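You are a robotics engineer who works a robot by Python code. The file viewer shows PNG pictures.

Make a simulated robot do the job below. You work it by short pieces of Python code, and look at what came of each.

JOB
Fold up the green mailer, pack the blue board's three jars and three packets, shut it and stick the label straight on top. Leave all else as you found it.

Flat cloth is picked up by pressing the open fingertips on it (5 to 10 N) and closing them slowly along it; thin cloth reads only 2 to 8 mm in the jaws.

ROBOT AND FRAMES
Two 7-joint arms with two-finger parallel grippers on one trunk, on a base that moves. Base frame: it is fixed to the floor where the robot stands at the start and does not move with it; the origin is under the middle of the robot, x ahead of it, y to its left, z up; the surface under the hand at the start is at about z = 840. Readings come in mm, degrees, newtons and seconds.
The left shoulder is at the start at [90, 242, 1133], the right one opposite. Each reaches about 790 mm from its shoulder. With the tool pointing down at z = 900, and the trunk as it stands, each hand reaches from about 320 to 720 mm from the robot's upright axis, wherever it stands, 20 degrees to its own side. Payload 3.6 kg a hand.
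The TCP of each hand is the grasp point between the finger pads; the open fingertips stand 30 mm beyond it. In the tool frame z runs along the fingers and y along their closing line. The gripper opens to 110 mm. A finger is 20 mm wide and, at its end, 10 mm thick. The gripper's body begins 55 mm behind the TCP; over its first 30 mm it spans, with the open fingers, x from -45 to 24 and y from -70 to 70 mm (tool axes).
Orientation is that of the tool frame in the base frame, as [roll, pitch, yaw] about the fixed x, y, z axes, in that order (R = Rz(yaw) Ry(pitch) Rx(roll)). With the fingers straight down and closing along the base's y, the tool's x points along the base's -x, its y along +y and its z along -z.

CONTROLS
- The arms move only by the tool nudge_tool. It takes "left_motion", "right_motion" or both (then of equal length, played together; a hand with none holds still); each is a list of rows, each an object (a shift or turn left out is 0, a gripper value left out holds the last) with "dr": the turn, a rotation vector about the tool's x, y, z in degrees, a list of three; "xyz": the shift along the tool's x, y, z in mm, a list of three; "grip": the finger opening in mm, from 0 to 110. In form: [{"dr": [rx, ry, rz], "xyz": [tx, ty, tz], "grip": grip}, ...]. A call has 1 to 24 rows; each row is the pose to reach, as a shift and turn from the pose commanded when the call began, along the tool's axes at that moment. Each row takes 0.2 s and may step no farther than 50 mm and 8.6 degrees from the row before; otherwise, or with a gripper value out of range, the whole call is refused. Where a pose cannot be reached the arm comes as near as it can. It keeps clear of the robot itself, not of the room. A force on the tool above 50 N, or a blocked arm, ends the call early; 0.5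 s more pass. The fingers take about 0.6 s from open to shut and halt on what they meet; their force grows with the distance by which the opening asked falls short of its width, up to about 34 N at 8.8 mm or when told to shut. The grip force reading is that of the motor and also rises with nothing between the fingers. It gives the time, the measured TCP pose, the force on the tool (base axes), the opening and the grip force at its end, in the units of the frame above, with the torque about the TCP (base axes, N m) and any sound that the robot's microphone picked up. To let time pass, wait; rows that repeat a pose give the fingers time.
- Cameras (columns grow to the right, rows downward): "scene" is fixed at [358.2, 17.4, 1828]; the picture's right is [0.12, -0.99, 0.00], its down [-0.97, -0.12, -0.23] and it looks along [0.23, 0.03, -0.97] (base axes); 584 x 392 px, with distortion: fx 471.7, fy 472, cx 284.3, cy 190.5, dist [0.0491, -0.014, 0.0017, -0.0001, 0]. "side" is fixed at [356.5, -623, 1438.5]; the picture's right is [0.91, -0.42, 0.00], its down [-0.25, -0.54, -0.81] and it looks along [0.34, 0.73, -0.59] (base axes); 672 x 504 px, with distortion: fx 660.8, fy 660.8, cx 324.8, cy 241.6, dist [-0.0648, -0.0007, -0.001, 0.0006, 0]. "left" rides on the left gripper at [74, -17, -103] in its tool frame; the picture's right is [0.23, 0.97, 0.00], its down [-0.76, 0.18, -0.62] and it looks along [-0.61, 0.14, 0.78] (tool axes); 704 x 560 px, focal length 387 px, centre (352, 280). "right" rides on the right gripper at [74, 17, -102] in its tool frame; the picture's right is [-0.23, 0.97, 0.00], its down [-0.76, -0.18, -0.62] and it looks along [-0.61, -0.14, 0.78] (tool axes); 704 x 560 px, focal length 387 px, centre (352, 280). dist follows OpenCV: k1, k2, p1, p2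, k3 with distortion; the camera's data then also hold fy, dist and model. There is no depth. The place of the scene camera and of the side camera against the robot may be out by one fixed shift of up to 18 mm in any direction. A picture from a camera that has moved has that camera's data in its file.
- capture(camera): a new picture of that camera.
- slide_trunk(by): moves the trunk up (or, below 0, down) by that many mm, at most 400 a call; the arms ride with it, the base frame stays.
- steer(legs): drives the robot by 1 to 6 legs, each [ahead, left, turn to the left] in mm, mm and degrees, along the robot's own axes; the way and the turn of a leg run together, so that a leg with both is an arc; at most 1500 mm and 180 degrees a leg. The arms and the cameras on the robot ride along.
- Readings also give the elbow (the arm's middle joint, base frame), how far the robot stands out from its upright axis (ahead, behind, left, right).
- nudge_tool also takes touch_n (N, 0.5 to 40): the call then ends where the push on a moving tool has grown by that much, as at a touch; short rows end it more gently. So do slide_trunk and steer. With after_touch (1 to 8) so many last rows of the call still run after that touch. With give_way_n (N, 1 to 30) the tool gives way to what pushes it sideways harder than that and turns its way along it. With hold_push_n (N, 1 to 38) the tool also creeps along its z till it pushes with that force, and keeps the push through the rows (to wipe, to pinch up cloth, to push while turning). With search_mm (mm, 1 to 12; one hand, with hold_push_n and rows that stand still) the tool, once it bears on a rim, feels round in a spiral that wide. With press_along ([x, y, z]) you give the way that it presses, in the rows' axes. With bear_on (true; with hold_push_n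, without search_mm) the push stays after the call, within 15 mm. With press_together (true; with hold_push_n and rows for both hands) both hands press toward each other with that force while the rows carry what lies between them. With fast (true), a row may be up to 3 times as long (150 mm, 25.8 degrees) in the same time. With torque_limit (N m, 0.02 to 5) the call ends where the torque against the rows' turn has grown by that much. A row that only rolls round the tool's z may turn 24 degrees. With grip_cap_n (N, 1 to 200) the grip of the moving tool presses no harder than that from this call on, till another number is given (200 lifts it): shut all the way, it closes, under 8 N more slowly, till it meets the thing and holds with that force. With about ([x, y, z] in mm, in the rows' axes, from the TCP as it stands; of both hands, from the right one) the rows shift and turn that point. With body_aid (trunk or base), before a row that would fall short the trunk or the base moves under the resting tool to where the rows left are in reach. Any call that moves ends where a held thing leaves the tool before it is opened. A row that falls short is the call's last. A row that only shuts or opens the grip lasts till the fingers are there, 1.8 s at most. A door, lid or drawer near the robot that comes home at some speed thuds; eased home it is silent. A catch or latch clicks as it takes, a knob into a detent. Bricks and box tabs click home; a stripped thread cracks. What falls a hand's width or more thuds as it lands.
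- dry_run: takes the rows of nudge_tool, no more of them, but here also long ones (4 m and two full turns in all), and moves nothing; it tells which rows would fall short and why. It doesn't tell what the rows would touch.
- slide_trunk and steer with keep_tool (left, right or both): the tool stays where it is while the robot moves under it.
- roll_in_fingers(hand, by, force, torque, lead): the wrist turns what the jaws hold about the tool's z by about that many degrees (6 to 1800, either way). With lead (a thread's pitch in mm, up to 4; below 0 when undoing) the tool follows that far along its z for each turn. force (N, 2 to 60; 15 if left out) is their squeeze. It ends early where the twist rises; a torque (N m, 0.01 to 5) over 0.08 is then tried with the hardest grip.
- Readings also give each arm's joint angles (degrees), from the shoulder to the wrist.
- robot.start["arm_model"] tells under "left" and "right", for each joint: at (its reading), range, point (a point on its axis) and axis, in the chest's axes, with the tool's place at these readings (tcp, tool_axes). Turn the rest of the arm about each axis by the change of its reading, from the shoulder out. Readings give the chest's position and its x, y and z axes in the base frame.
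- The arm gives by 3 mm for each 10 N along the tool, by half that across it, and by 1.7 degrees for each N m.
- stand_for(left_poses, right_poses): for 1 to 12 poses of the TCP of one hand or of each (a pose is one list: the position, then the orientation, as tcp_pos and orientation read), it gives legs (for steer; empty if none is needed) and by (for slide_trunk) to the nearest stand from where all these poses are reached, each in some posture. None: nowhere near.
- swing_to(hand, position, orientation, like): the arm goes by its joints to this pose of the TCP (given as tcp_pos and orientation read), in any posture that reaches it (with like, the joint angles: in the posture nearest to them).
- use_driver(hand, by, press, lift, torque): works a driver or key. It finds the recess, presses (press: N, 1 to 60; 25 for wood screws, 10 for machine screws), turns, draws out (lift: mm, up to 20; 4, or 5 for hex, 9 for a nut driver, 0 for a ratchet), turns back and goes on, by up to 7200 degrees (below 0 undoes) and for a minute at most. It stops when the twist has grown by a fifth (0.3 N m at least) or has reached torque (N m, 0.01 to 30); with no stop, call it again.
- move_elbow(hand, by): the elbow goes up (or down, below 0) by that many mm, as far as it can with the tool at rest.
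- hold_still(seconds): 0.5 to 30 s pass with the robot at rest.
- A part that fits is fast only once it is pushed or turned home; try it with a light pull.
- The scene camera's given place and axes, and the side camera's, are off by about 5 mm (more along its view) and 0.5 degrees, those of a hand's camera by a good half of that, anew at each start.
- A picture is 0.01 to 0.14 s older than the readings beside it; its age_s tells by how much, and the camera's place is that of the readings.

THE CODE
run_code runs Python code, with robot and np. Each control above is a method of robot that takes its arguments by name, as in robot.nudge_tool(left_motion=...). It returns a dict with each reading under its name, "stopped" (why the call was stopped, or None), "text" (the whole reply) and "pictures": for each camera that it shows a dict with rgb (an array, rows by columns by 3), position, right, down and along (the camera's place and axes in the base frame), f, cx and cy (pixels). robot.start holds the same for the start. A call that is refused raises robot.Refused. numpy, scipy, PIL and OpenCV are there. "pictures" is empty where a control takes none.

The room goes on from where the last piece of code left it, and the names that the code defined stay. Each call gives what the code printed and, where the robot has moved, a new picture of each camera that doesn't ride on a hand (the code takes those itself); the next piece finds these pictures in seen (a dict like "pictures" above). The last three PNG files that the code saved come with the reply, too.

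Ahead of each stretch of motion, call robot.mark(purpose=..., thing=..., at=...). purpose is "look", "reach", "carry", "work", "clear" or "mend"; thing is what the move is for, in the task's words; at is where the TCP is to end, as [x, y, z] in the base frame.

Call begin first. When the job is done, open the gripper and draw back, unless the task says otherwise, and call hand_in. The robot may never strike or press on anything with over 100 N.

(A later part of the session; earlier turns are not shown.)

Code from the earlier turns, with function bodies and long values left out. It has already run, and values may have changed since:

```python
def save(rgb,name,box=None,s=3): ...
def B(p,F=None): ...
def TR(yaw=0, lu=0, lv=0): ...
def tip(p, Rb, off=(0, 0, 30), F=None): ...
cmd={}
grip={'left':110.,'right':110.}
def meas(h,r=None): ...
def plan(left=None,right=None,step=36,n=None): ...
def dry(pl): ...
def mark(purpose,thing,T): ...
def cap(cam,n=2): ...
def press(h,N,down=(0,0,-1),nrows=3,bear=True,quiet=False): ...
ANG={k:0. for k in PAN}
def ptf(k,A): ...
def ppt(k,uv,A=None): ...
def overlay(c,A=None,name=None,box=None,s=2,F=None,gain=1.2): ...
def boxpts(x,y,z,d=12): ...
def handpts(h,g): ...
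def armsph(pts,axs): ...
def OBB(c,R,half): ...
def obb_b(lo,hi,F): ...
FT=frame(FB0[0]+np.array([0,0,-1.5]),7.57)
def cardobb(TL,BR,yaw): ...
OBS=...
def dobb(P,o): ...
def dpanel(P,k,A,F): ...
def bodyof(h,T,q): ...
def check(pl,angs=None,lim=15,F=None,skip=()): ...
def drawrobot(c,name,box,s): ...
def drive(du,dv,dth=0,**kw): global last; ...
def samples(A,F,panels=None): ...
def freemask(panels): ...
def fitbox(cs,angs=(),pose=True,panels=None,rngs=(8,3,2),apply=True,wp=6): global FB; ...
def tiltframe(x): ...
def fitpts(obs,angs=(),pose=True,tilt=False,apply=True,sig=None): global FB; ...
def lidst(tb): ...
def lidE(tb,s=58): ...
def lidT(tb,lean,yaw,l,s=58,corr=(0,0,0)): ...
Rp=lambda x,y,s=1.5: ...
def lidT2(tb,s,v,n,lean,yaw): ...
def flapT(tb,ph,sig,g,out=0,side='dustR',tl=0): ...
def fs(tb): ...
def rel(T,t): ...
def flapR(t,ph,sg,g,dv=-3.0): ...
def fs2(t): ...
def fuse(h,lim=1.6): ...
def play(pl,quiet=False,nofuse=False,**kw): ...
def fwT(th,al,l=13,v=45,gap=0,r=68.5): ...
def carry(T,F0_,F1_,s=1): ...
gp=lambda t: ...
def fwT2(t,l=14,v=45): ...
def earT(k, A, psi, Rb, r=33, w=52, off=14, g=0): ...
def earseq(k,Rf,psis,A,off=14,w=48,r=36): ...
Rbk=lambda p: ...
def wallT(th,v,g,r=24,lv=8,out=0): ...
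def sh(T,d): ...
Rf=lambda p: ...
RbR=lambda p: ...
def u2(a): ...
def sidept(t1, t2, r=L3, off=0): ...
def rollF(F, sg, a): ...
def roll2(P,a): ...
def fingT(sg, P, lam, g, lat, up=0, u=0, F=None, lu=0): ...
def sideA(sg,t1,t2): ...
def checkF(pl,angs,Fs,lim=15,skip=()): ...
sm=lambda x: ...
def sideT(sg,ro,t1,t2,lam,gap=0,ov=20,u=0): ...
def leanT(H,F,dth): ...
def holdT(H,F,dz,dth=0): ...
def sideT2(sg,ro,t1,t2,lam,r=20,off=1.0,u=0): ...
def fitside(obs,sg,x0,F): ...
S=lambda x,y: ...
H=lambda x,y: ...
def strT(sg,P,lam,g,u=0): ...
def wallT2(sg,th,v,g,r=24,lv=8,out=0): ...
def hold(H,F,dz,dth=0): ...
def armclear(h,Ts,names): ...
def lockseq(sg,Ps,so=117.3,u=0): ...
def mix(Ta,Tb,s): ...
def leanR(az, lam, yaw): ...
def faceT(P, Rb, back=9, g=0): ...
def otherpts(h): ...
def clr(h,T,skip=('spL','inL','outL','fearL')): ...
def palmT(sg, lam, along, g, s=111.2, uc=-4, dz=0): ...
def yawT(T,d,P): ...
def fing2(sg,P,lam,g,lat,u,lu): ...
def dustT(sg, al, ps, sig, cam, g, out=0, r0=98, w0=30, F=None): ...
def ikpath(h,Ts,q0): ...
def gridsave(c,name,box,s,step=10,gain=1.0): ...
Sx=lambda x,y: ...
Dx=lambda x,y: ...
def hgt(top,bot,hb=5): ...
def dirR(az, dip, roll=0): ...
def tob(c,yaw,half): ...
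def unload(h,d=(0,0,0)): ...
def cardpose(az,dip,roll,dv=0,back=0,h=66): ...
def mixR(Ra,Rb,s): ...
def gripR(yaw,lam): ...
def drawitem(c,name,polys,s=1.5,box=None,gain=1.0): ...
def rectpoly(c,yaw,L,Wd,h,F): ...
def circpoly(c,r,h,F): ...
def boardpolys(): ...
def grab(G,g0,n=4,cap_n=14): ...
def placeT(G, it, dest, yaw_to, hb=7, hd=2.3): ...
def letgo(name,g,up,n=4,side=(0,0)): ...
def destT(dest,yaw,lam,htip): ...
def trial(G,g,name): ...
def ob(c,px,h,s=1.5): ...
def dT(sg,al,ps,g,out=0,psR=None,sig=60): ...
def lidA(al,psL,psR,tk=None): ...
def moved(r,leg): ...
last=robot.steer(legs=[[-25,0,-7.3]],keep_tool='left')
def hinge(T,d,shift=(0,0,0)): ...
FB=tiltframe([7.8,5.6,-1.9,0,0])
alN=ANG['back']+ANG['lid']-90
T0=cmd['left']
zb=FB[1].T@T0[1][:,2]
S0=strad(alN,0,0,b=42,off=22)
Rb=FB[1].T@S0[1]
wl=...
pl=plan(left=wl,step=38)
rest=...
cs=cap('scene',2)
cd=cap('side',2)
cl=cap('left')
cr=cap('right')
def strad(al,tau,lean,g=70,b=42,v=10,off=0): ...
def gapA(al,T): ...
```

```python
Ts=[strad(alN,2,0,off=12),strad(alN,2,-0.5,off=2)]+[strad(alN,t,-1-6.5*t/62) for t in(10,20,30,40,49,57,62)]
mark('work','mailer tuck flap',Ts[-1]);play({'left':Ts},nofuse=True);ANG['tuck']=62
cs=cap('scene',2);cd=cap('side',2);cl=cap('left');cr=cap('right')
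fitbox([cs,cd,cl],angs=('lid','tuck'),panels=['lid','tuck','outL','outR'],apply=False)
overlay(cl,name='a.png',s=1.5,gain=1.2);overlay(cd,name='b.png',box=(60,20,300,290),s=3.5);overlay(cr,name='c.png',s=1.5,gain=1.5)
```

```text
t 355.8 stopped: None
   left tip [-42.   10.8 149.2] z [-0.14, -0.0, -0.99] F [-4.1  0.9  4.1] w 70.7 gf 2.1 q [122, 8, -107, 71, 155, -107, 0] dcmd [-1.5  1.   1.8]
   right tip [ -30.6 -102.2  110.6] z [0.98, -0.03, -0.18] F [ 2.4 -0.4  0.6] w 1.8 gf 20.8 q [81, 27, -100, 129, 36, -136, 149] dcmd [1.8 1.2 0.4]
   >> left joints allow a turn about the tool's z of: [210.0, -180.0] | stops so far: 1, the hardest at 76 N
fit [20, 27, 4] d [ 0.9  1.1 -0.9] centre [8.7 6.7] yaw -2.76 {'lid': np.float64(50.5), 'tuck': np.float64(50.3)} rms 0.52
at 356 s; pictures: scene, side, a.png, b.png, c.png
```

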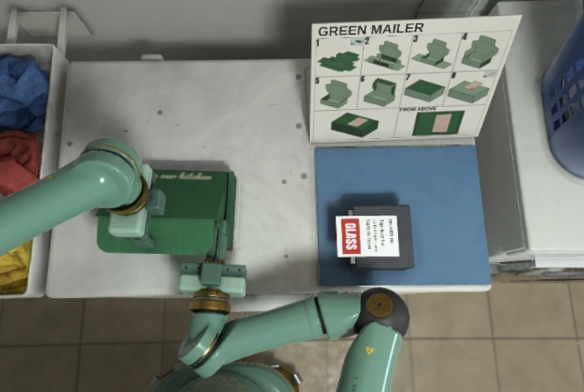

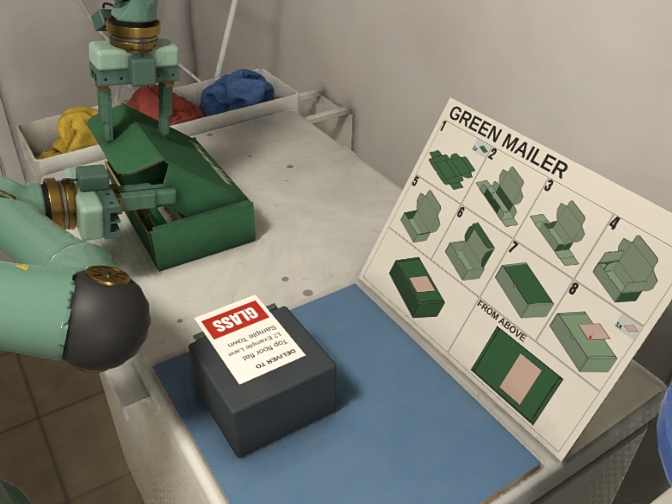

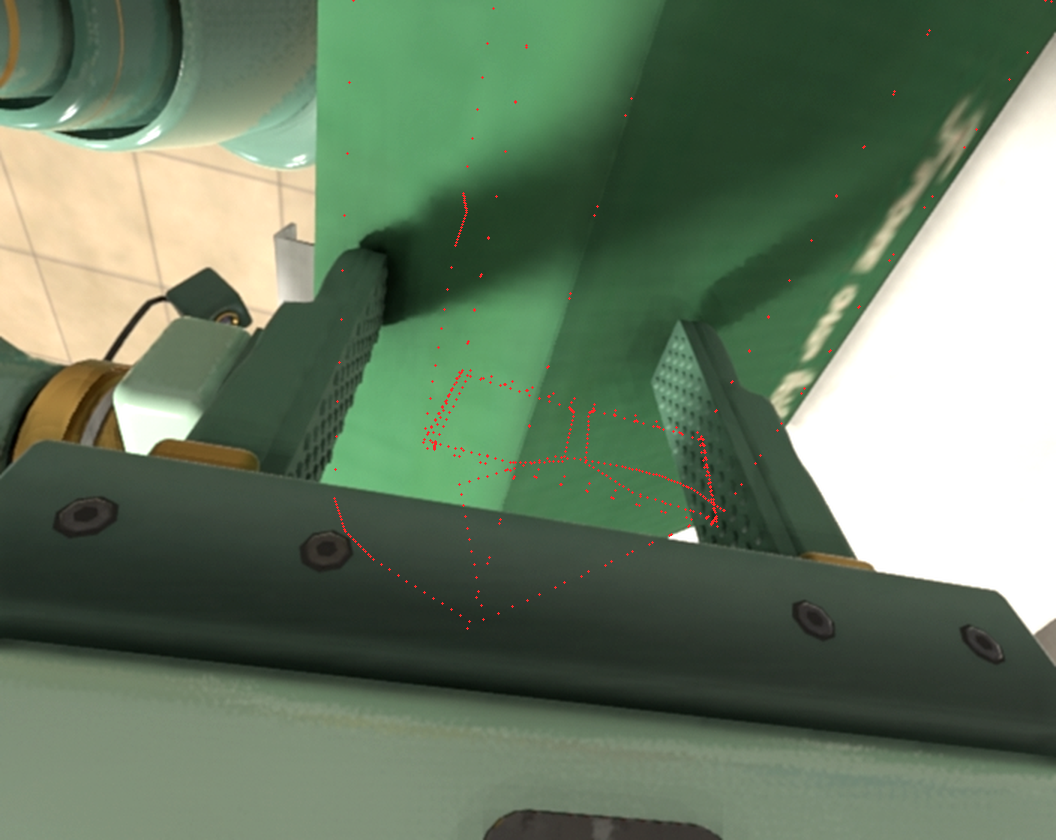

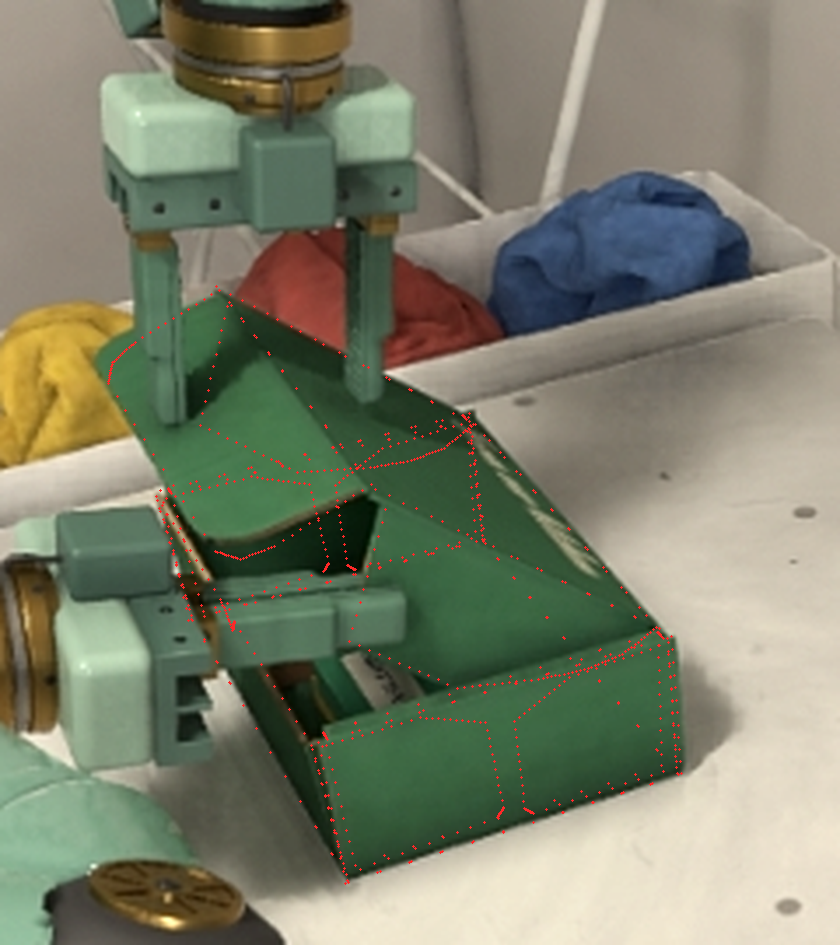

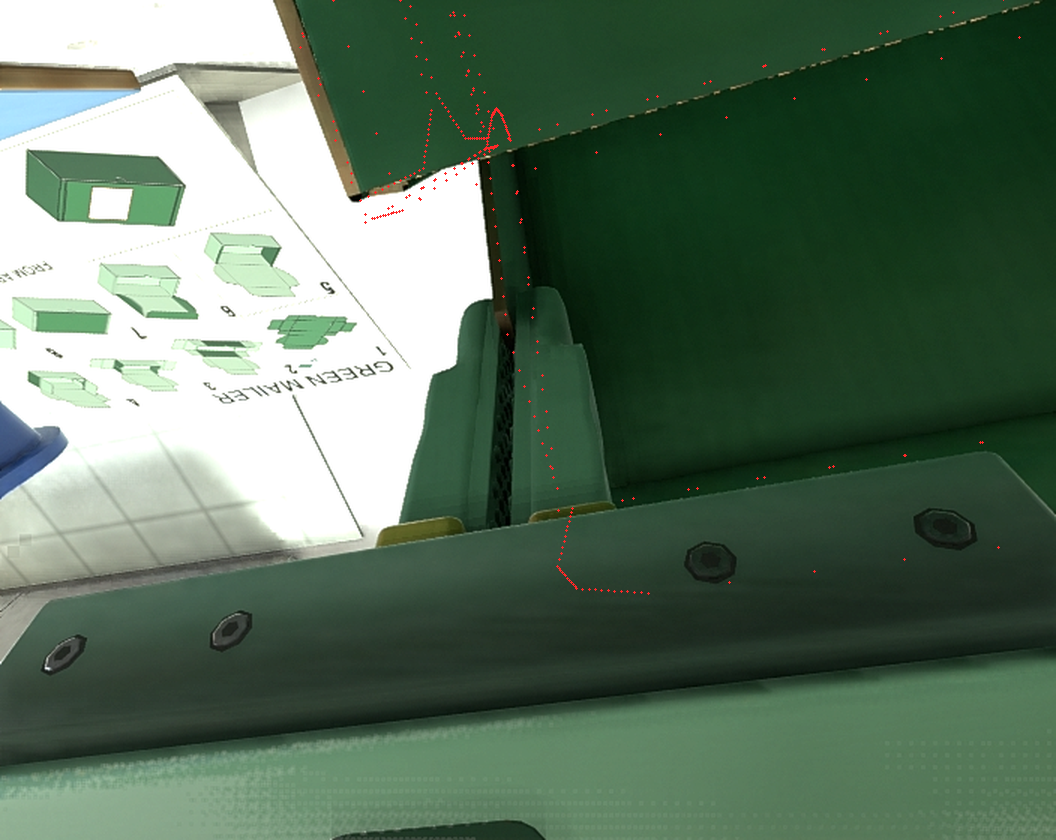

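```python
FB=tiltframe([8.3,6.0,-2.3,0,0]);ANG.update(lid=50.3,tuck=51.5)
fitbox([cs,cd,cl],angs=('lid','tuck'),pose=False,panels=['lid','tuck'])
def tipB(T,g):
    Rb=FB[1].T@T[1];y=Rb[:,1]*np.sign(-Rb[0,1]);P=B(T[0]+T[1][:,2]*30)+y*g/2;Rt,t=ptf('tuck',ANG);q=(P-t)@Rt;return P.round(1),'b',round(q[0]-287.5,1),'off',round(-q[2]-1.2,1)
print('meas',tipB(meas('left'),last['left_width']),'cmd',tipB(cmd['left'],70));alN=ANG['back']+ANG['lid']-90
print(gapA(alN,(*meas('left'),70.7)))
overlay(cl,name='a.png',s=1.5,gain=1.2);overlay(cd,name='b.png',box=(60,60,300,290),s=4)
T0=cmd['right'];zb=FB[1].T@T0[1][:,2]
wr=[(*sh(T0,-zb*14+[0,-2,0]),14),(*sh(T0,-zb*32+[0,-5,-3]),14),(*tip((-72,-145,108),dirR(-8,9,180)),16),(*tip((-70,-190,115),dirR(-12,10,180)),18)]
plR=plan(right=wr,step=30);A=dict(tuck=64);check(plR,[A]*len(plR['right']),lim=22);dry(plR);armclear('right',plR['right'],['stand','label','table','handle'])
print(np.c_[ikpath('right',plR['right'],last['right_joint angles'])].round(0))
```

```text
fit [19, 23, 4] d [-0.  0. -0.] centre [8.3 6. ] yaw -2.3 {'lid': np.float64(50.2), 'tuck': np.float64(50.9)} rms 0.55
meas (array([-77.5,   9.8, 154.1]), 'b', np.float64(41.1), 'off', np.float64(-2.5)) cmd (array([-75.5,   9.1, 151.9]), 'b', np.float64(39.5), 'off', np.float64(-5.0))
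(np.float64(3.8), np.float64(110.6))
CHECK n=5: left/f+/lid 5@0; left/f-/tuck 8@0; right/f+/tuck 5@0; right/f+/dustR 4@0; right/f-/tuck 20@0; right/f-/dustR 11@0 {'right': [65, 37, -88, 140, 39, -155, 151]}
DRY: every row is in reach
right ['stand', 'label', 'table', 'handle'] [ 50  68  79 100] end [78, 97, 94, 115] elbow [-252.2 -414.5  126.9]
[[  79.   28.  -99.  132.   37. -140.  149.    0.]
 [  72.   28.  -95.  135.   37. -148.  150.    0.]
 [  67.   30.  -92.  136.   37. -155.  151.    0.]
 [  65.   35.  -90.  139.   38. -155.  152.    0.]
 [  65.   37.  -88.  140.   39. -155.  151.    0.]]
at 356 s; pictures: scene, side, a.png, b.png
```

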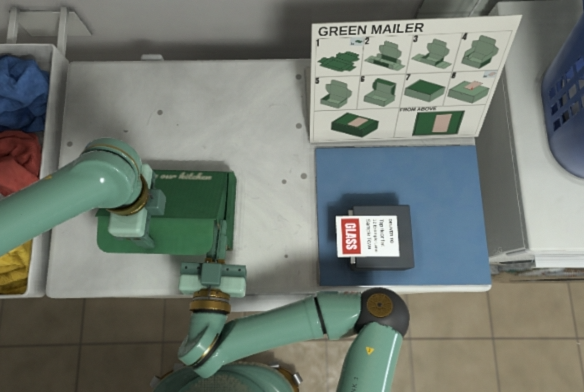

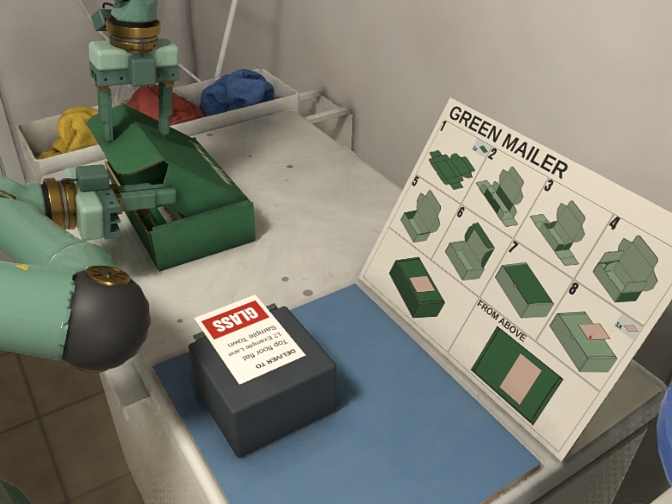

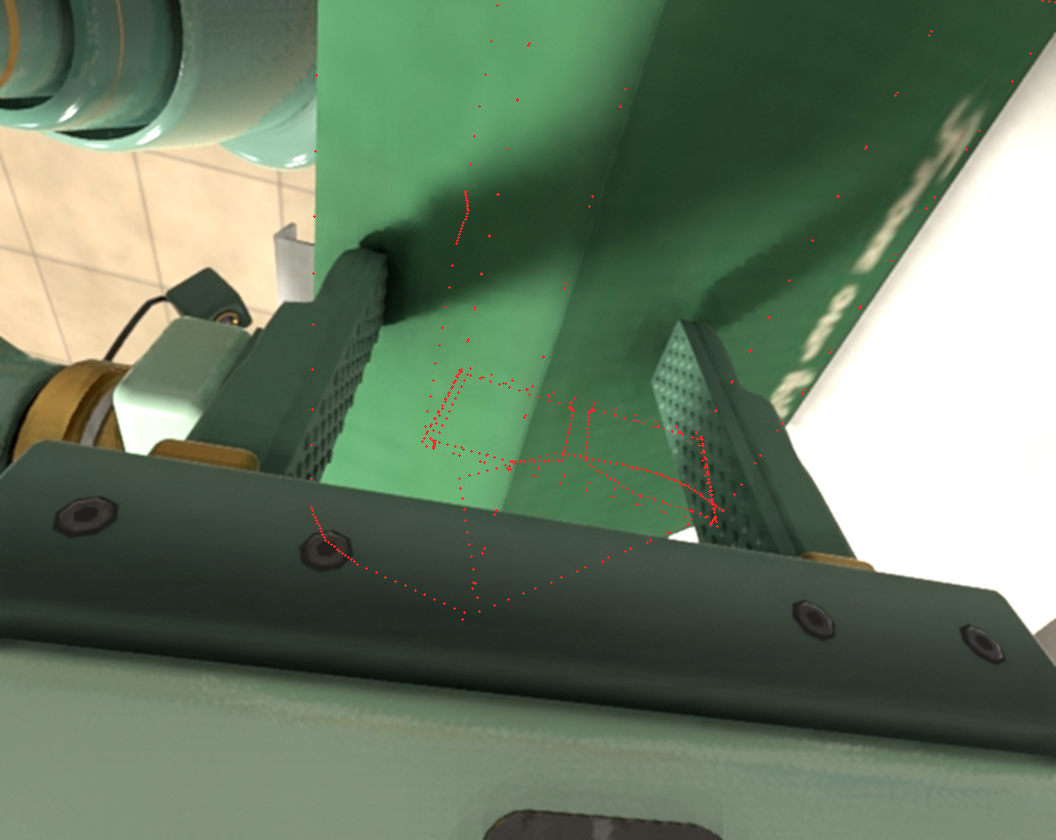

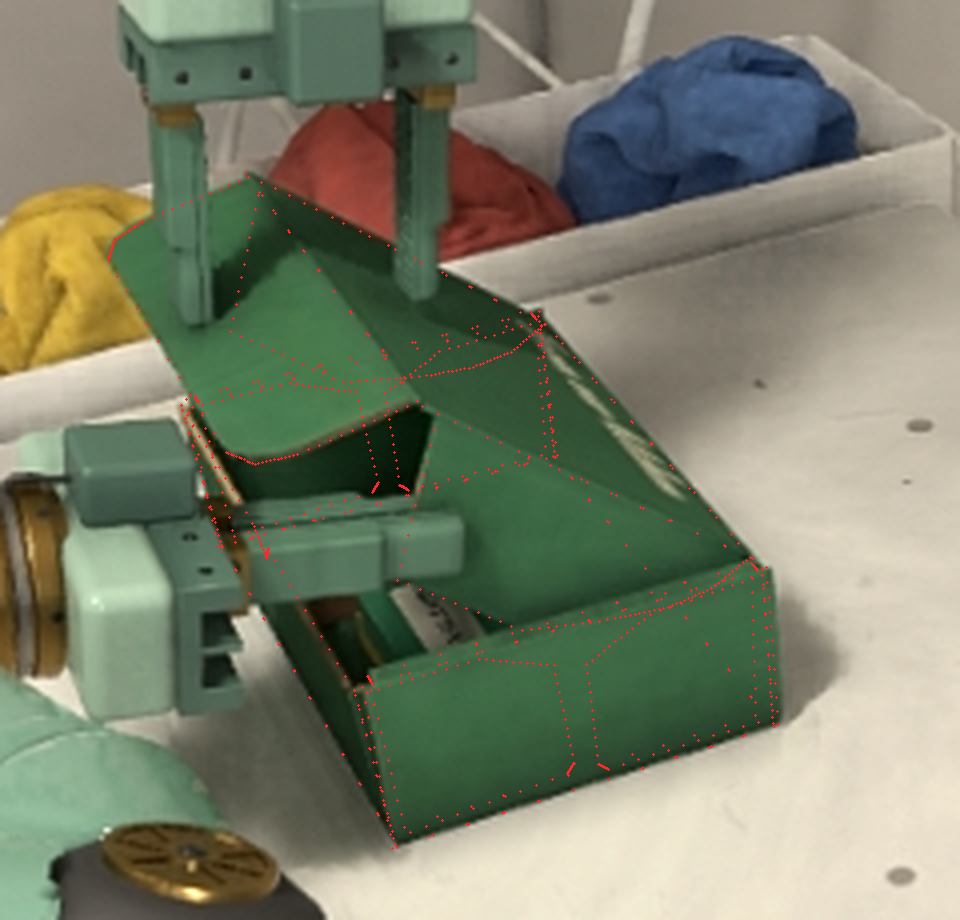

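```python
Ts=[strad(alN,56,-9,b=40.5,off=-5),strad(alN,60.5,-10.5,b=41,off=-5)];print(gapA(alN,Ts[-1]))
play({'left':Ts},nofuse=True);ANG['tuck']=60
T0=cmd['right'];grip['right']=14
plR=plan(right=wr,n=7);plR['right']=[(*sh(T0,(0,-2,0)),14)]+plR['right']
mark('clear','mailer dust flap',plR['right'][-1]);play(plR)
ANG['dustR']=88
cs=cap('scene',2);cd=cap('side',2);cl=cap('left');cr=cap('right')
fitbox([cs,cd,cl],angs=('lid','tuck'),panels=['lid','tuck','outL','outR'],apply=False)
overlay(cl,name='a.png',s=1.5,gain=1.2);overlay(cd,name='b.png',box=(60,60,300,290),s=4);overlay(cr,name='c.png',s=1.5,gain=1.3)
```

```text
(np.float64(-4.2), np.float64(101.5))
t 356.6 stopped: None
   left tip [-40.6  10.4 143.5] z [-0.18, -0.01, -0.98] F [-3.6 -0.4 13.8] w 70.7 gf 2.4 q [120, 7, -107, 68, 157, -109, -1] dcmd [-0.5  0.6  4.7]
   right tip [ -30.6 -102.8  110.3] z [0.98, -0.02, -0.17] F [ 3.5 -0.5  0.6] w 1.8 gf 20.7 q [81, 27, -100, 129, 36, -136, 149] dcmd [ 1.6  1.1 -0.1]
   >> left joints allow a turn about the tool's z of: [210.0, -180.0] | stops so far: 1, the hardest at 76 N
t 358.6 stopped: None
   left tip [-39.7  11.  138.1] z [-0.19, -0.0, -0.98] F [-0.6  0.4  1.8] w 70.4 gf 0.7 q [120, 7, -108, 68, 157, -109, -1] dcmd [ 0.5  1.1 -0.7]
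   right tip [ -70.6 -188.4  115.6] z [0.96, -0.21, -0.17] F [0.7 0.5 0.6] w 17.1 gf 0.1 q [55, 36, -78, 140, 26, -146, 135] dcmd [-0.5  1.6  0.6]
   >> right joints allow a turn about the tool's z of: [120.0, -330.0] | stops so far: 1, the hardest at 76 N
fit [28, 23, 4] d [ 0.6 -0.9 -0.3] centre [8.9 5. ] yaw -2.65 {'lid': np.float64(51.3), 'tuck': np.float64(55.5)} rms 0.47
at 359 s; pictures: scene, side, a.png, b.png, c.png
```

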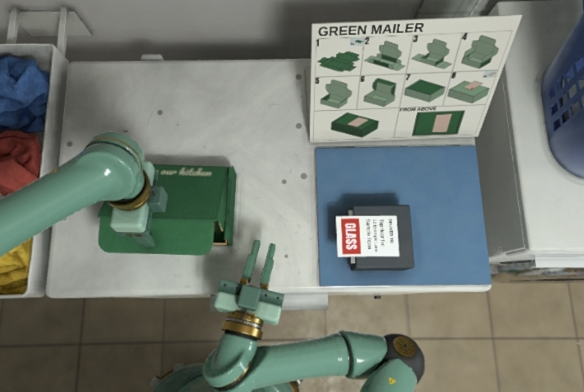

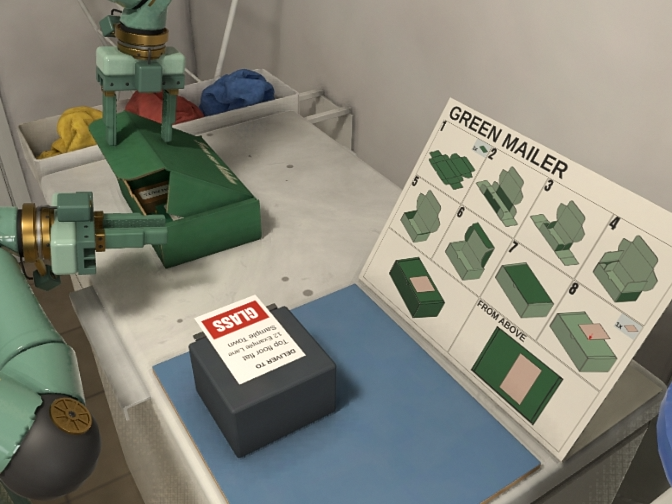

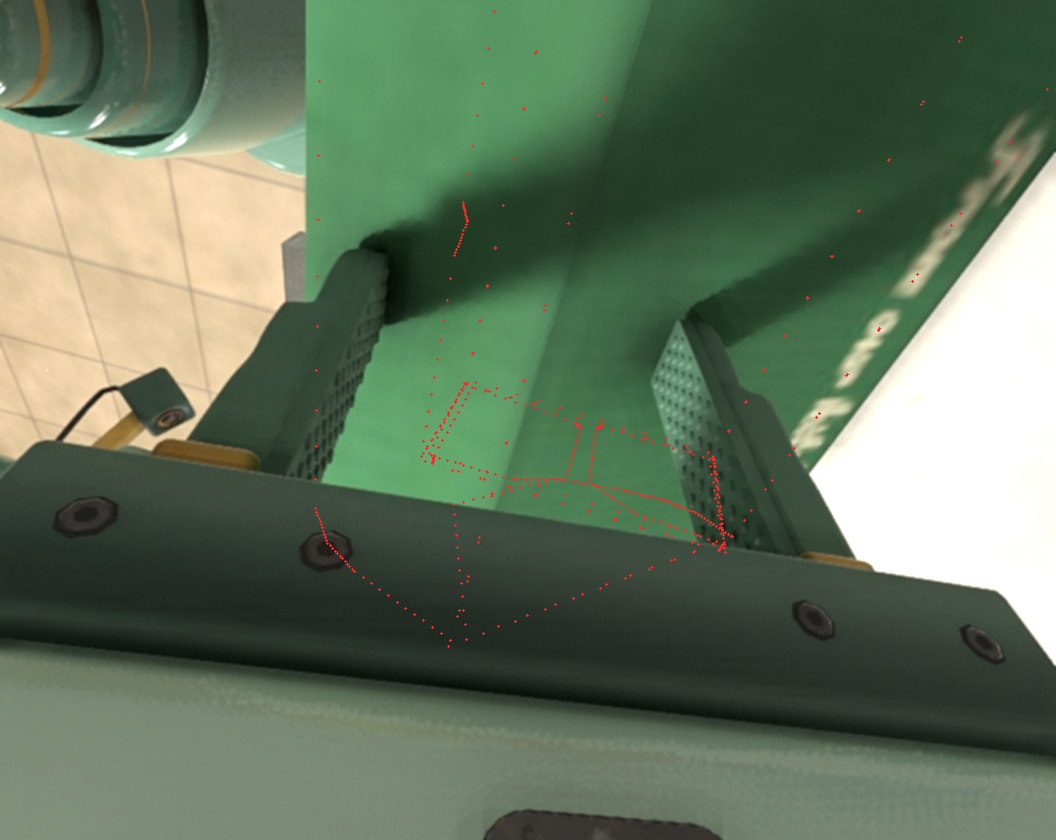

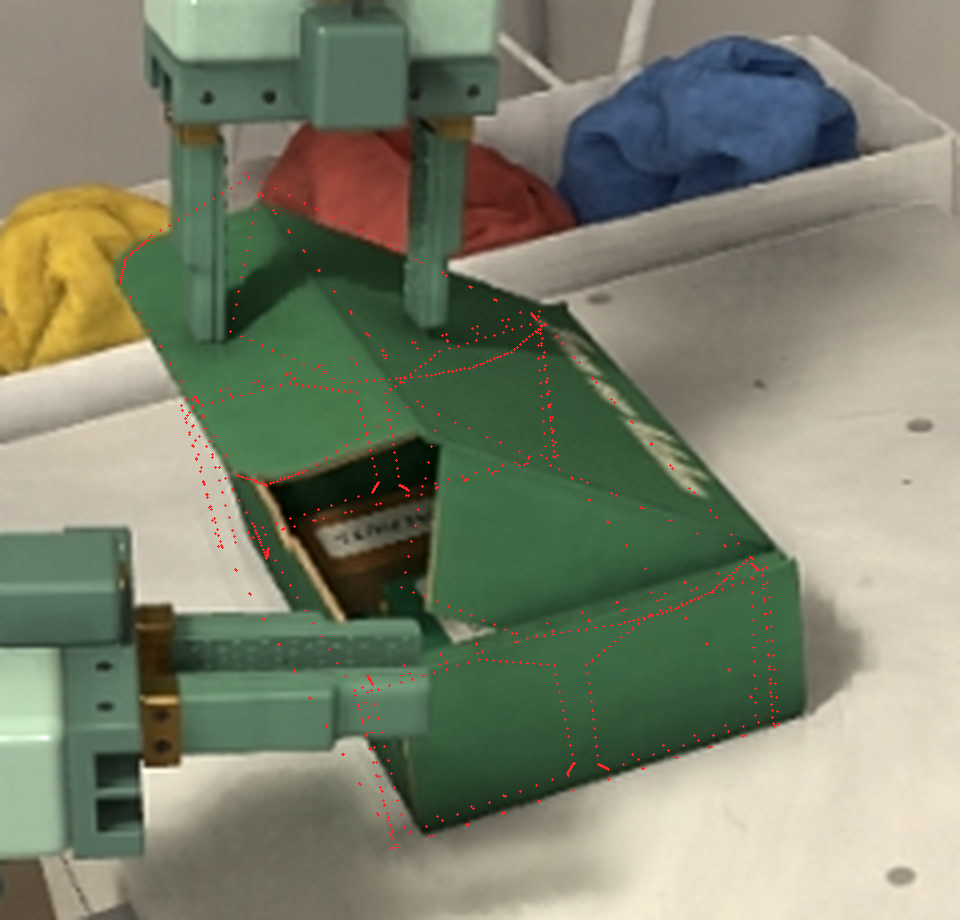

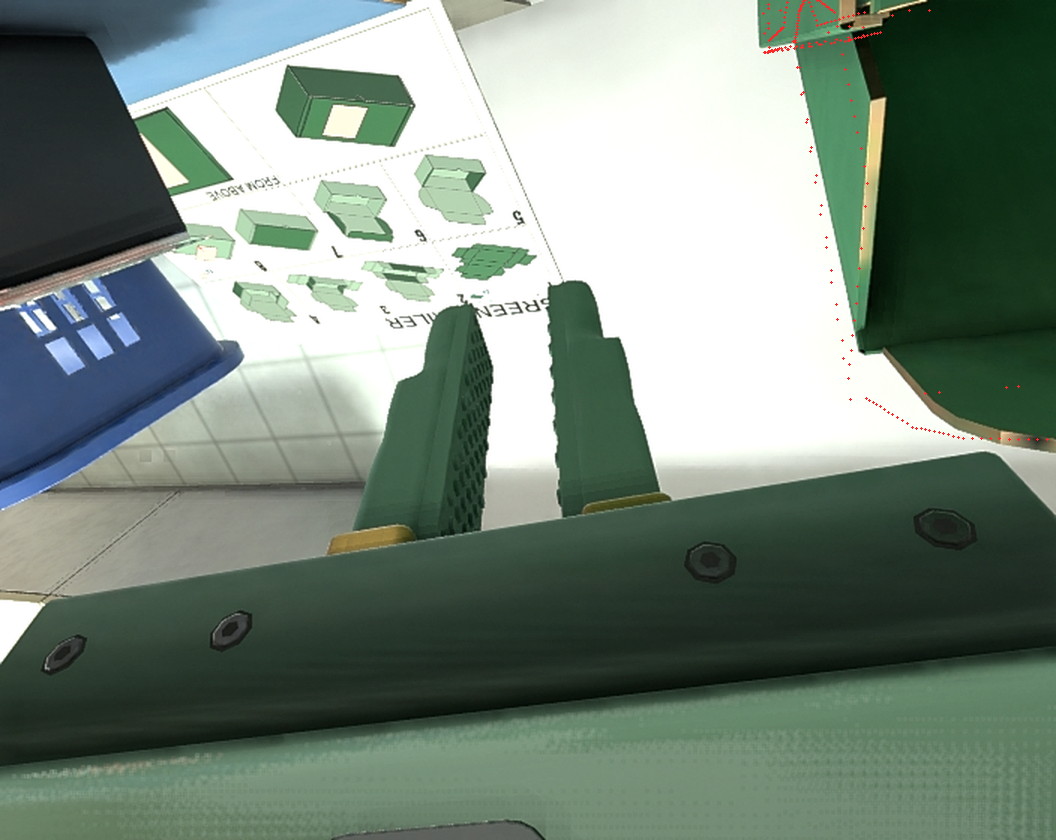

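```python
FB=tiltframe([21,4,-2.5,0,0]);ANG.update(lid=56,tuck=38)
fitpts([(cd,'outR',(-75,-114.5),(165.7,267.3)),(cd,'outR',(75,-114.5),(261.4,237.7)),(cd,'outR',(75,-184.3),(259,200)),(cd,'lid',(287.5,-104.5),(168.5,169.6)),(cd,'tuck',(343,-95),(127,181)),(cd,'tuck',(343,95),(89,126.25))],angs=('lid','tuck'))
fitbox([cs,cd,cl],angs=('lid','tuck'),panels=['lid','tuck','outL','outR'],rngs=(4,2,2))
alN=ANG['back']+ANG['lid']-90
print('meas',tipB(meas('left'),last['left_width']),'cmd',tipB(cmd['left'],70),gapA(alN,(*meas('left'),70.4)))
overlay(cl,name='a.png',s=1.5,gain=1.2);overlay(cd,name='b.png',box=(60,60,300,290),s=4);overlay(cs,name='c.png',box=(70,150,260,280),s=5.5,gain=1.3)
```

```text
pose [19.7  7.9 -1.6 -0.  -0. ] {'lid': 56.7, 'tuck': 40.7} res [ 0.7  1.5 -0.1 -0.  -0.3 -1.4 -0.2 -0.1 -0.7  0.7  0.6 -0.7]
fit [29, 26, 3] d [-0.3 -0.8 -1.3] centre [19.4  7.2] yaw -2.9 {'lid': np.float64(56.7), 'tuck': np.float64(39.2)} rms 0.38
meas (array([-85.4,   8.3, 144.7]), 'b', np.float64(38.4), 'off', np.float64(-2.6)) cmd (array([-85.7,   7.5, 145.2]), 'b', np.float64(38.6), 'off', np.float64(-2.0)) (np.float64(0.8), np.float64(109.5))
at 359 s; pictures: a.png, b.png, c.png
```

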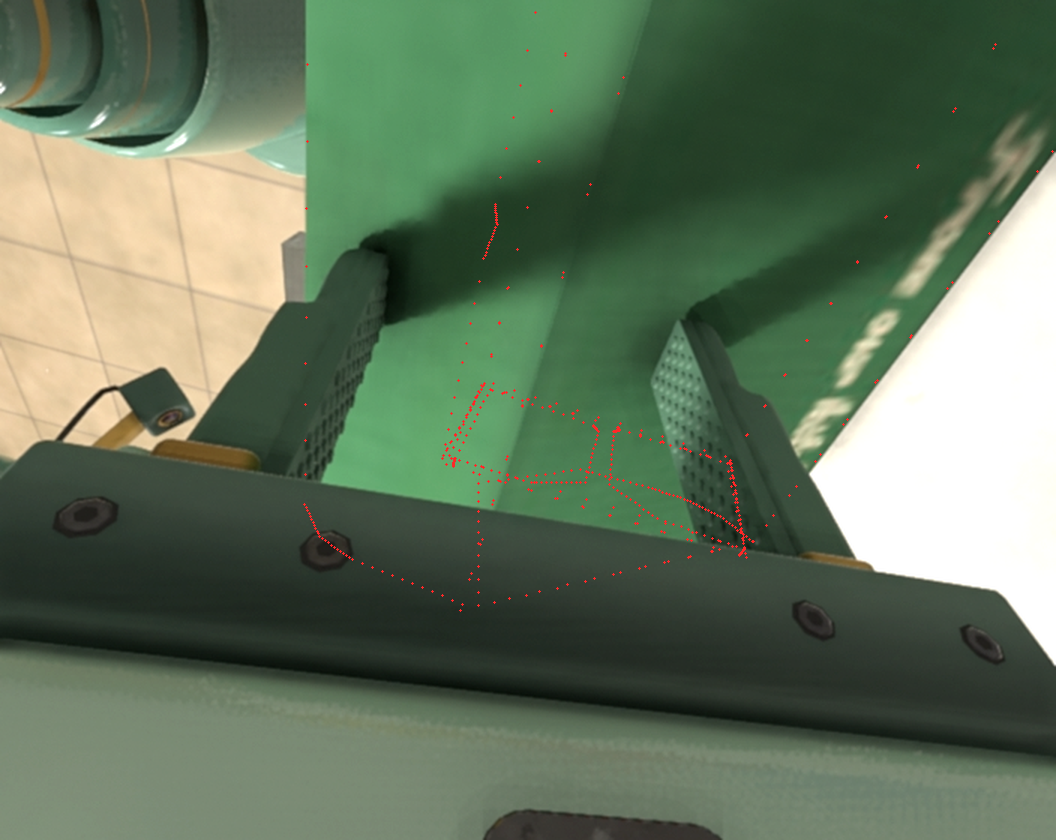

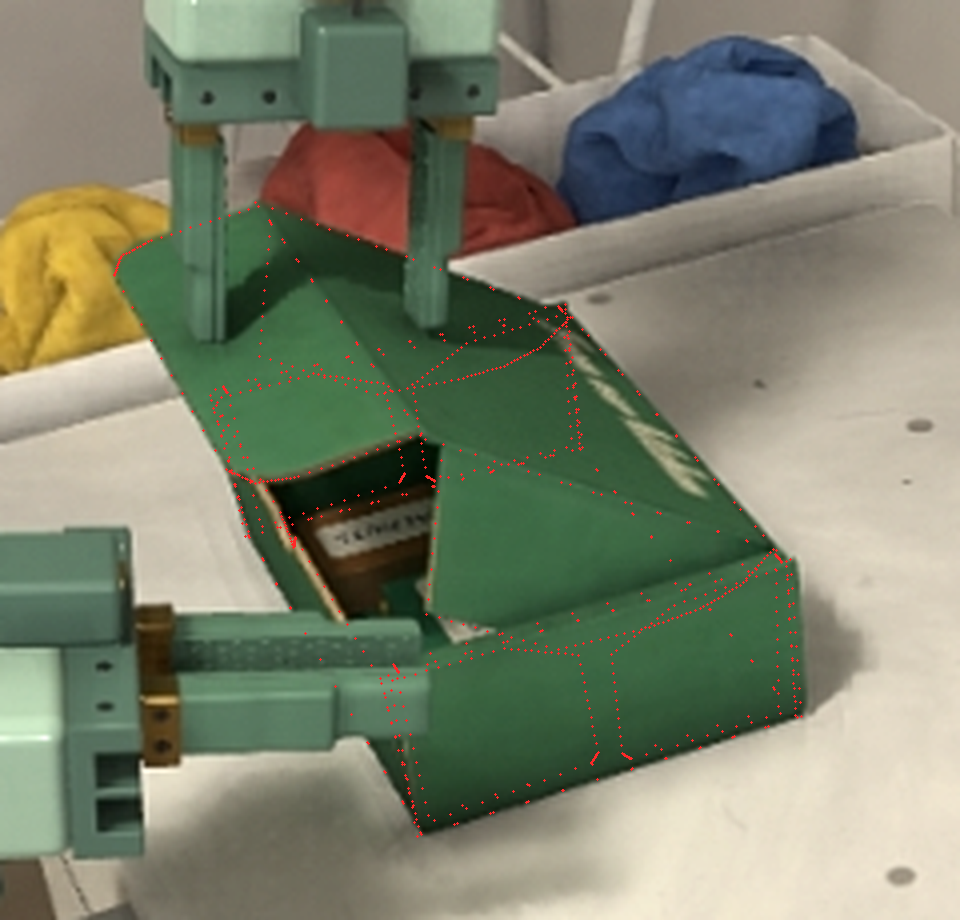

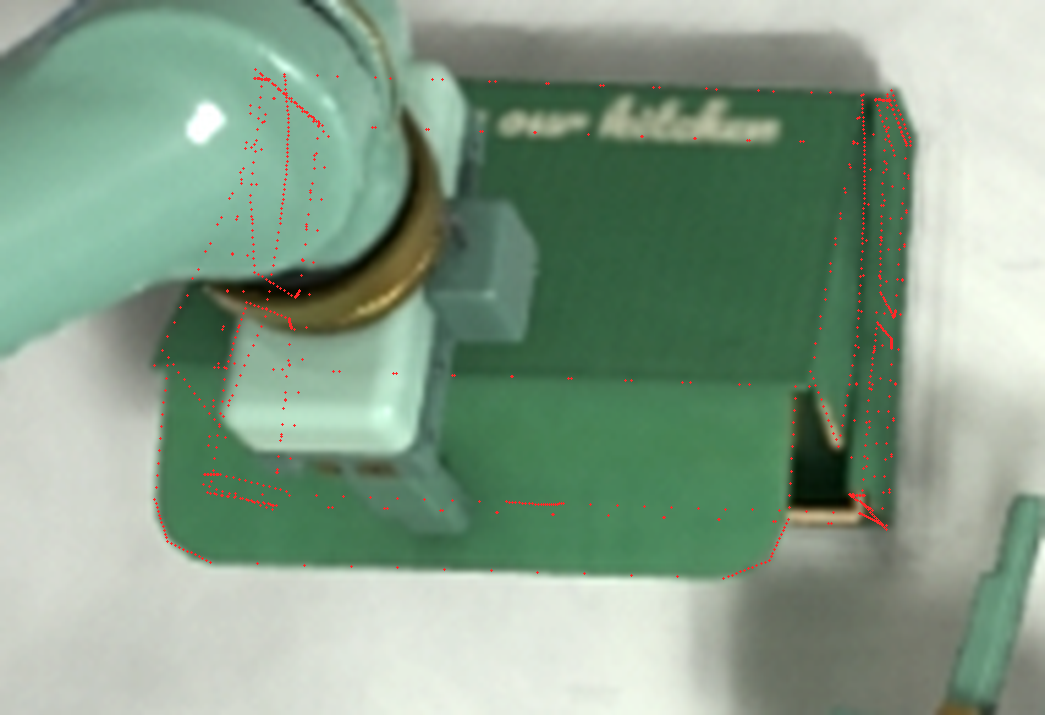

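```python
b=B(FB[0],FT);FB=tiltframe([19.5,6.5,-2.4,0,0])
for k in('pk1','pk2','j1','j2','j3'): OBS.pop(k,None)
Hd=tip((0,-118,71),gripR(90,27));T0=cmd['right'];Ra=FB[1].T@T0[1];Rb=FB[1].T@Hd[1]
wr=[(*tip((-45,-185,118),mixR(Ra,Rb,.3)),10),(*tip((-15,-165,118),mixR(Ra,Rb,.7)),0),(*sh(Hd,(0,-14,26)),0)]
pl=plan(right=wr);full={'right':pl['right']+[(*sh(Hd,(0,-3,10)),0),(*Hd,0)]};check(full,lim=25);dry(full);armclear('right',full['right'],['stand','label','table','handle'])
print(np.c_[ikpath('right',full['right'],last['right_joint angles'])].round(0)[::2])
```

```text
CHECK n=22: right/IK -6@3; right/f+/dustR 3@21; right/f+/lid 21@20; right/f-/lid 17@20; right/f-/dustR 3@21; right/f+/fearR 13@21; right/f+/outR 1@21; right/f+/spR 1@21; right/f+/inR 4@21; right/f-/bearR 14@21; right/f-/outR 1@21; right/f-/spR 1@21; right/f-/inR 4@21; right/f+/bearR 20@21; right/f-/fearR 18@21; right/body/lid 20@21; right/body/tuck 23@21; right/body/dustR 24@21 {'right': [99, 36, -88, 85, 129, -82, -18]}
DRY: every row is in reach
right ['stand', 'label', 'table', 'handle'] [ 94 110  89 107] end [127, 125, 174, 235] elbow [-200.8 -409.   268.1]
[[  57.   37.  -79.  141.   27. -143.  133.    0.]
 [  67.   44.  -83.  142.   29. -127.  125.    4.]
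 [  76.   52.  -86.  142.   31. -104.  110.    5.]
 [  83.   59.  -86.  141.   36.  -84.   92.    0.]
 [  89.   62.  -87.  136.   48.  -67.   71.    0.]
 [  96.   62.  -88.  128.   65.  -58.   48.    0.]
 [ 100.   59.  -89.  120.   87.  -57.   24.    0.]
 [ 101.   54.  -88.  109.  106.  -63.    4.    0.]
 [ 101.   47.  -87.   98.  121.  -73.   -9.    0.]
 [ 101.   39.  -87.   87.  131.  -83.  -17.    0.]
 [ 100.   36.  -88.   85.  130.  -83.  -18.    0.]]
at 359 s; pictures: scene, side
```

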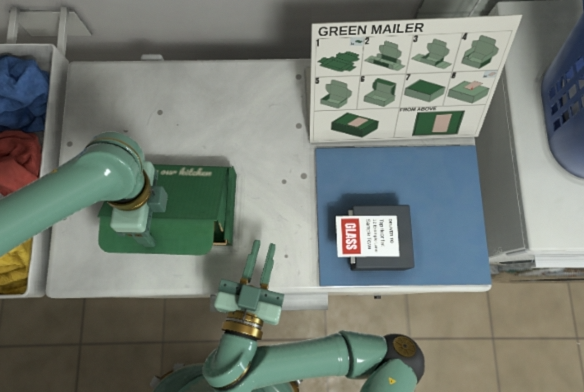

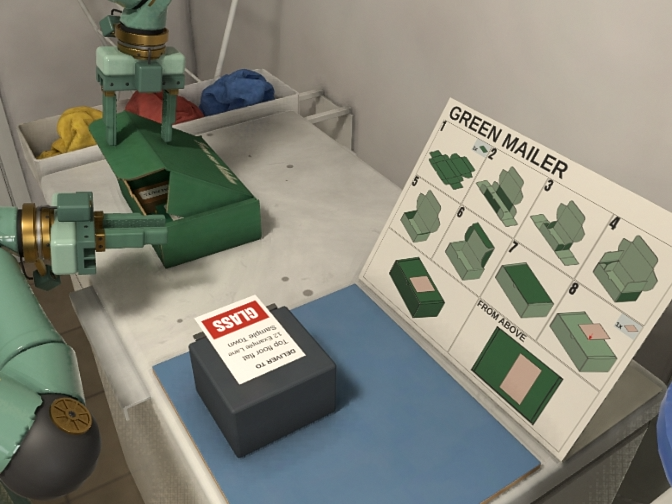

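```python
wr=[(*tip((-32,-186,118),mixR(Ra,Rb,.25)),24),(*tip((-8,-165,116),mixR(Ra,Rb,.7)),36),(*sh(Hd,(0,-10,20)),40)]
pl=plan(right=wr);check(pl,lim=20);mark('reach','mailer side wall',Hd);play(pl)
cs=cap('scene',2);cd=cap('side',2);cl=cap('left');cr=cap('right')
overlay(cr,name='a.png',s=1.5,gain=1.2);save(np.clip(cr['rgb']*1.3,0,255).astype(np.uint8),'b.png',box=(130,40,570,320),s=2.5)
```

```text
CHECK n=20: right/f+/dustR 13@19; right/f-/lid 14@19; right/f-/dustR 14@19 {'right': [101, 37, -89, 85, 132, -84, -18]}
t 363.7 stopped: None
   left tip [-50.8   9.7 138. ] z [-0.19, -0.0, -0.98] F [-1.7  0.4  2. ] w 70.4 gf 0.6 q [120, 7, -108, 68, 157, -109, -1] dcmd [ 0.6  0.9 -0.8]
   right tip [   0.4 -127.5   91.1] z [0.0, 0.46, -0.89] F [-0.8 -0.  -0.7] w 39.5 gf 0.0 q [106, 37, -97, 86, 135, -78, -22] dcmd [0.4 0.4 0.1]
   >> right joints allow a turn about the tool's z of: [220.0, -190.0] | stops so far: 1, the hardest at 76 N
at 364 s; pictures: scene, side, a.png, b.png
```

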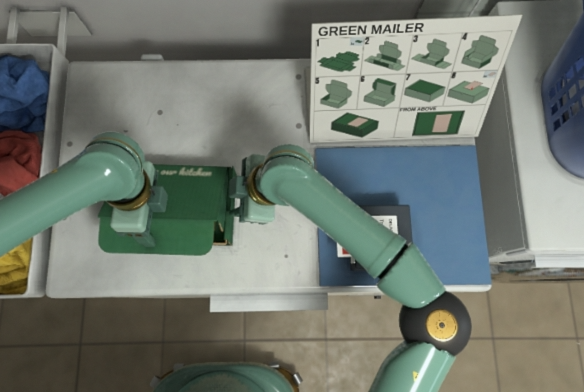

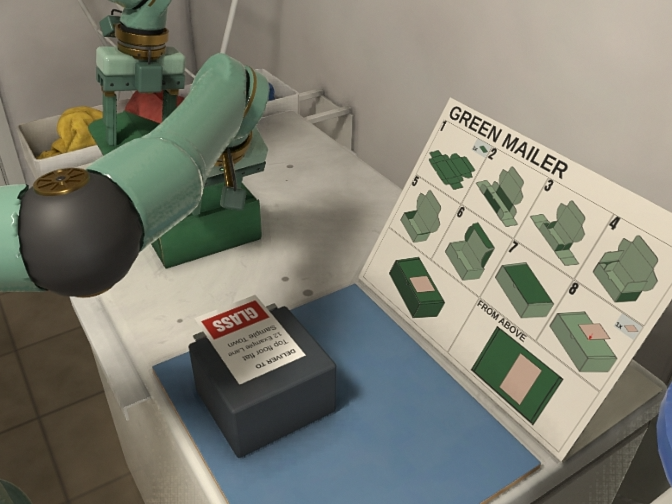

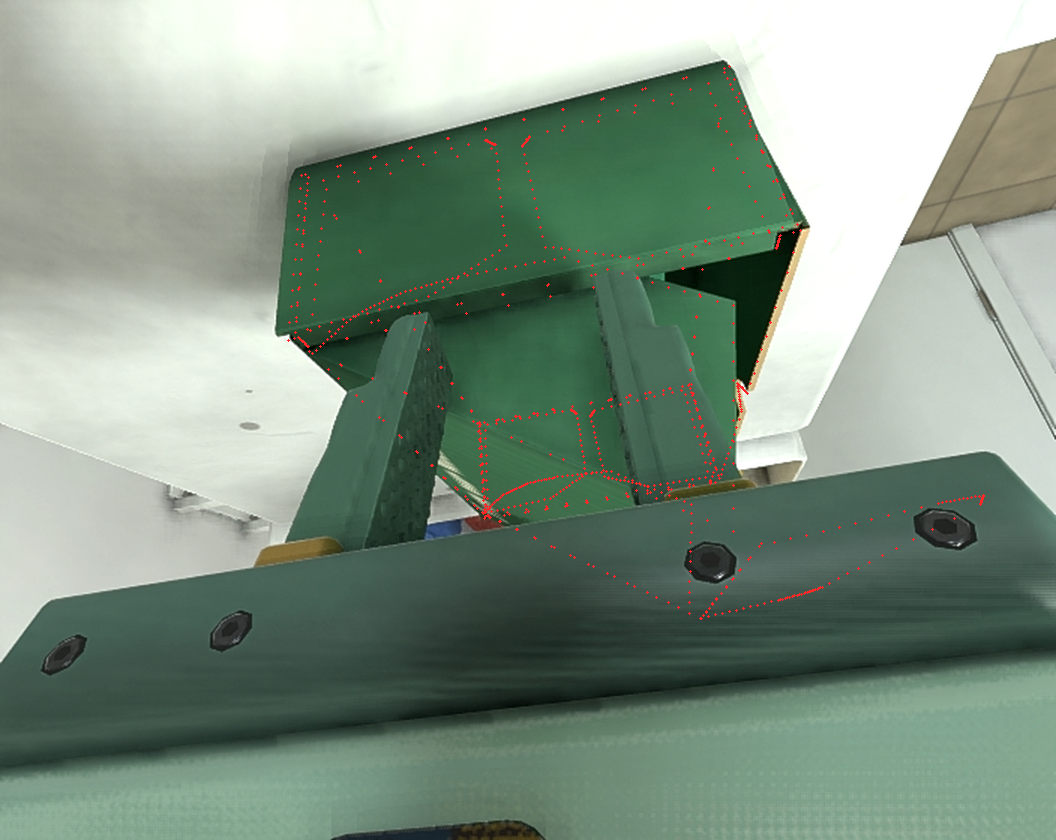

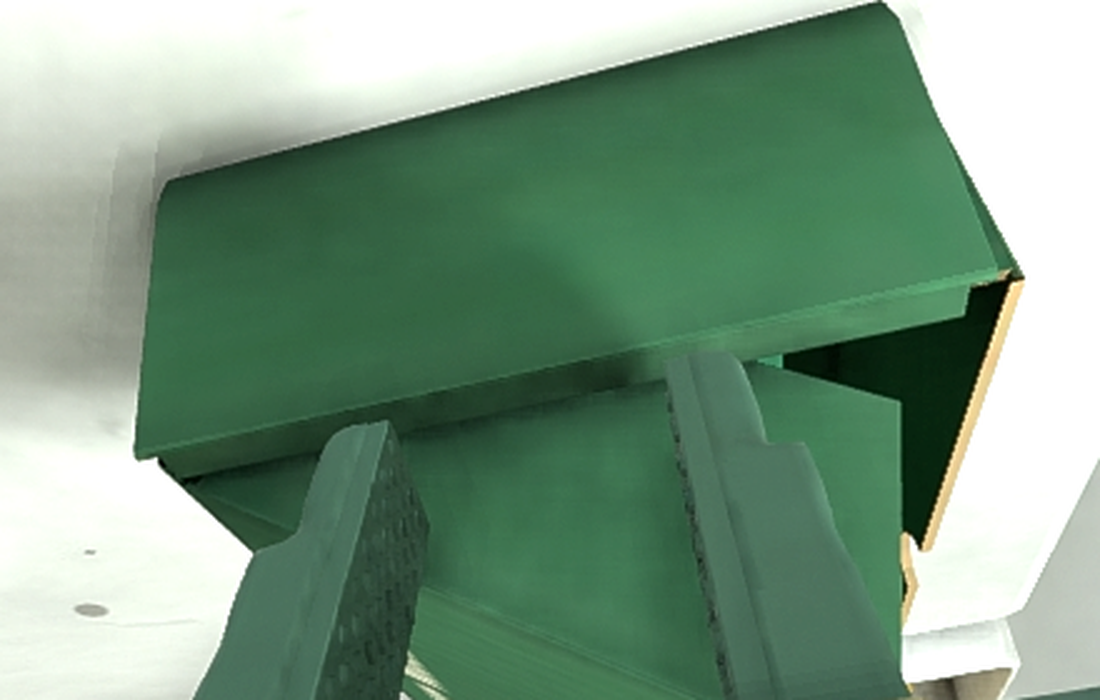

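```python
o=[ob(cr,p,70.6,1) for p in((184.4,222),(533.2,148.8))];i_=[ob(cr,p,71.5,1) for p in((201.2,231.2),(516,166.4))];print(o,i_)
vo=np.mean([p[1] for p in o]);print(vo)
if abs(vo+116)<3:
    Hd=tip((0,vo-0.8,72.5),gripR(90,27));Ts=[sh(Hd,(0,-4,10)),sh(Hd,(0,-0.5,3)),Hd,sh(Hd,(0,0,-3))]
    mark('work','mailer side wall',Hd);play({'right':Ts},nofuse=True)
    press('right',20)
    cr=cap('right');overlay(cr,name='a.png',s=1.5,gain=1.2)
```

```text
[array([  76.1, -119. ,   70.6]), array([ -75.9, -118. ,   70.6])] [array([  72.6, -111. ,   71.5]), array([ -70.4, -110.1,   71.5])]
-118.5
t 364.9 stopped: None
   left tip [-50.8   9.7 138.1] z [-0.19, -0.0, -0.98] F [-2.1  0.7  3.3] w 70.4 gf 1.0 q [120, 7, -108, 68, 157, -109, -1] dcmd [ 0.6  0.9 -0.7]
   right tip [  -1.8 -119.8   70.6] z [0.0, 0.46, -0.89] F [-0.3  0.1  0. ] w 39.5 gf 0.0 q [104, 36, -97, 86, 132, -76, -22] dcmd [-1.9 -0.5  1.1]
   >> right joints allow a turn about the tool's z of: [220.0, -170.0] | stops so far: 1, the hardest at 76 N
t 365.6 stopped: None
   left tip [-51.2   9.8 138.5] z [-0.18, -0.0, -0.98] F [-0.   0.6  3.2] w 69.9 gf 0.0 q [120, 7, -108, 68, 157, -109, -1] dcmd [ 0.   0.9 -0.3]
   right tip [  -1.8 -118.8   67. ] z [0.01, 0.47, -0.88] F [ 1.5 -2.  18.1] w 39.5 gf 0.1 q [103, 37, -96, 86, 131, -75, -23] dcmd [ 0.2 -1.5  5. ]
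   >> right joints allow a turn about the tool's z of: [220.0, -160.0] | stops so far: 1, the hardest at 76 N
at 366 s; pictures: scene, side, a.png
```

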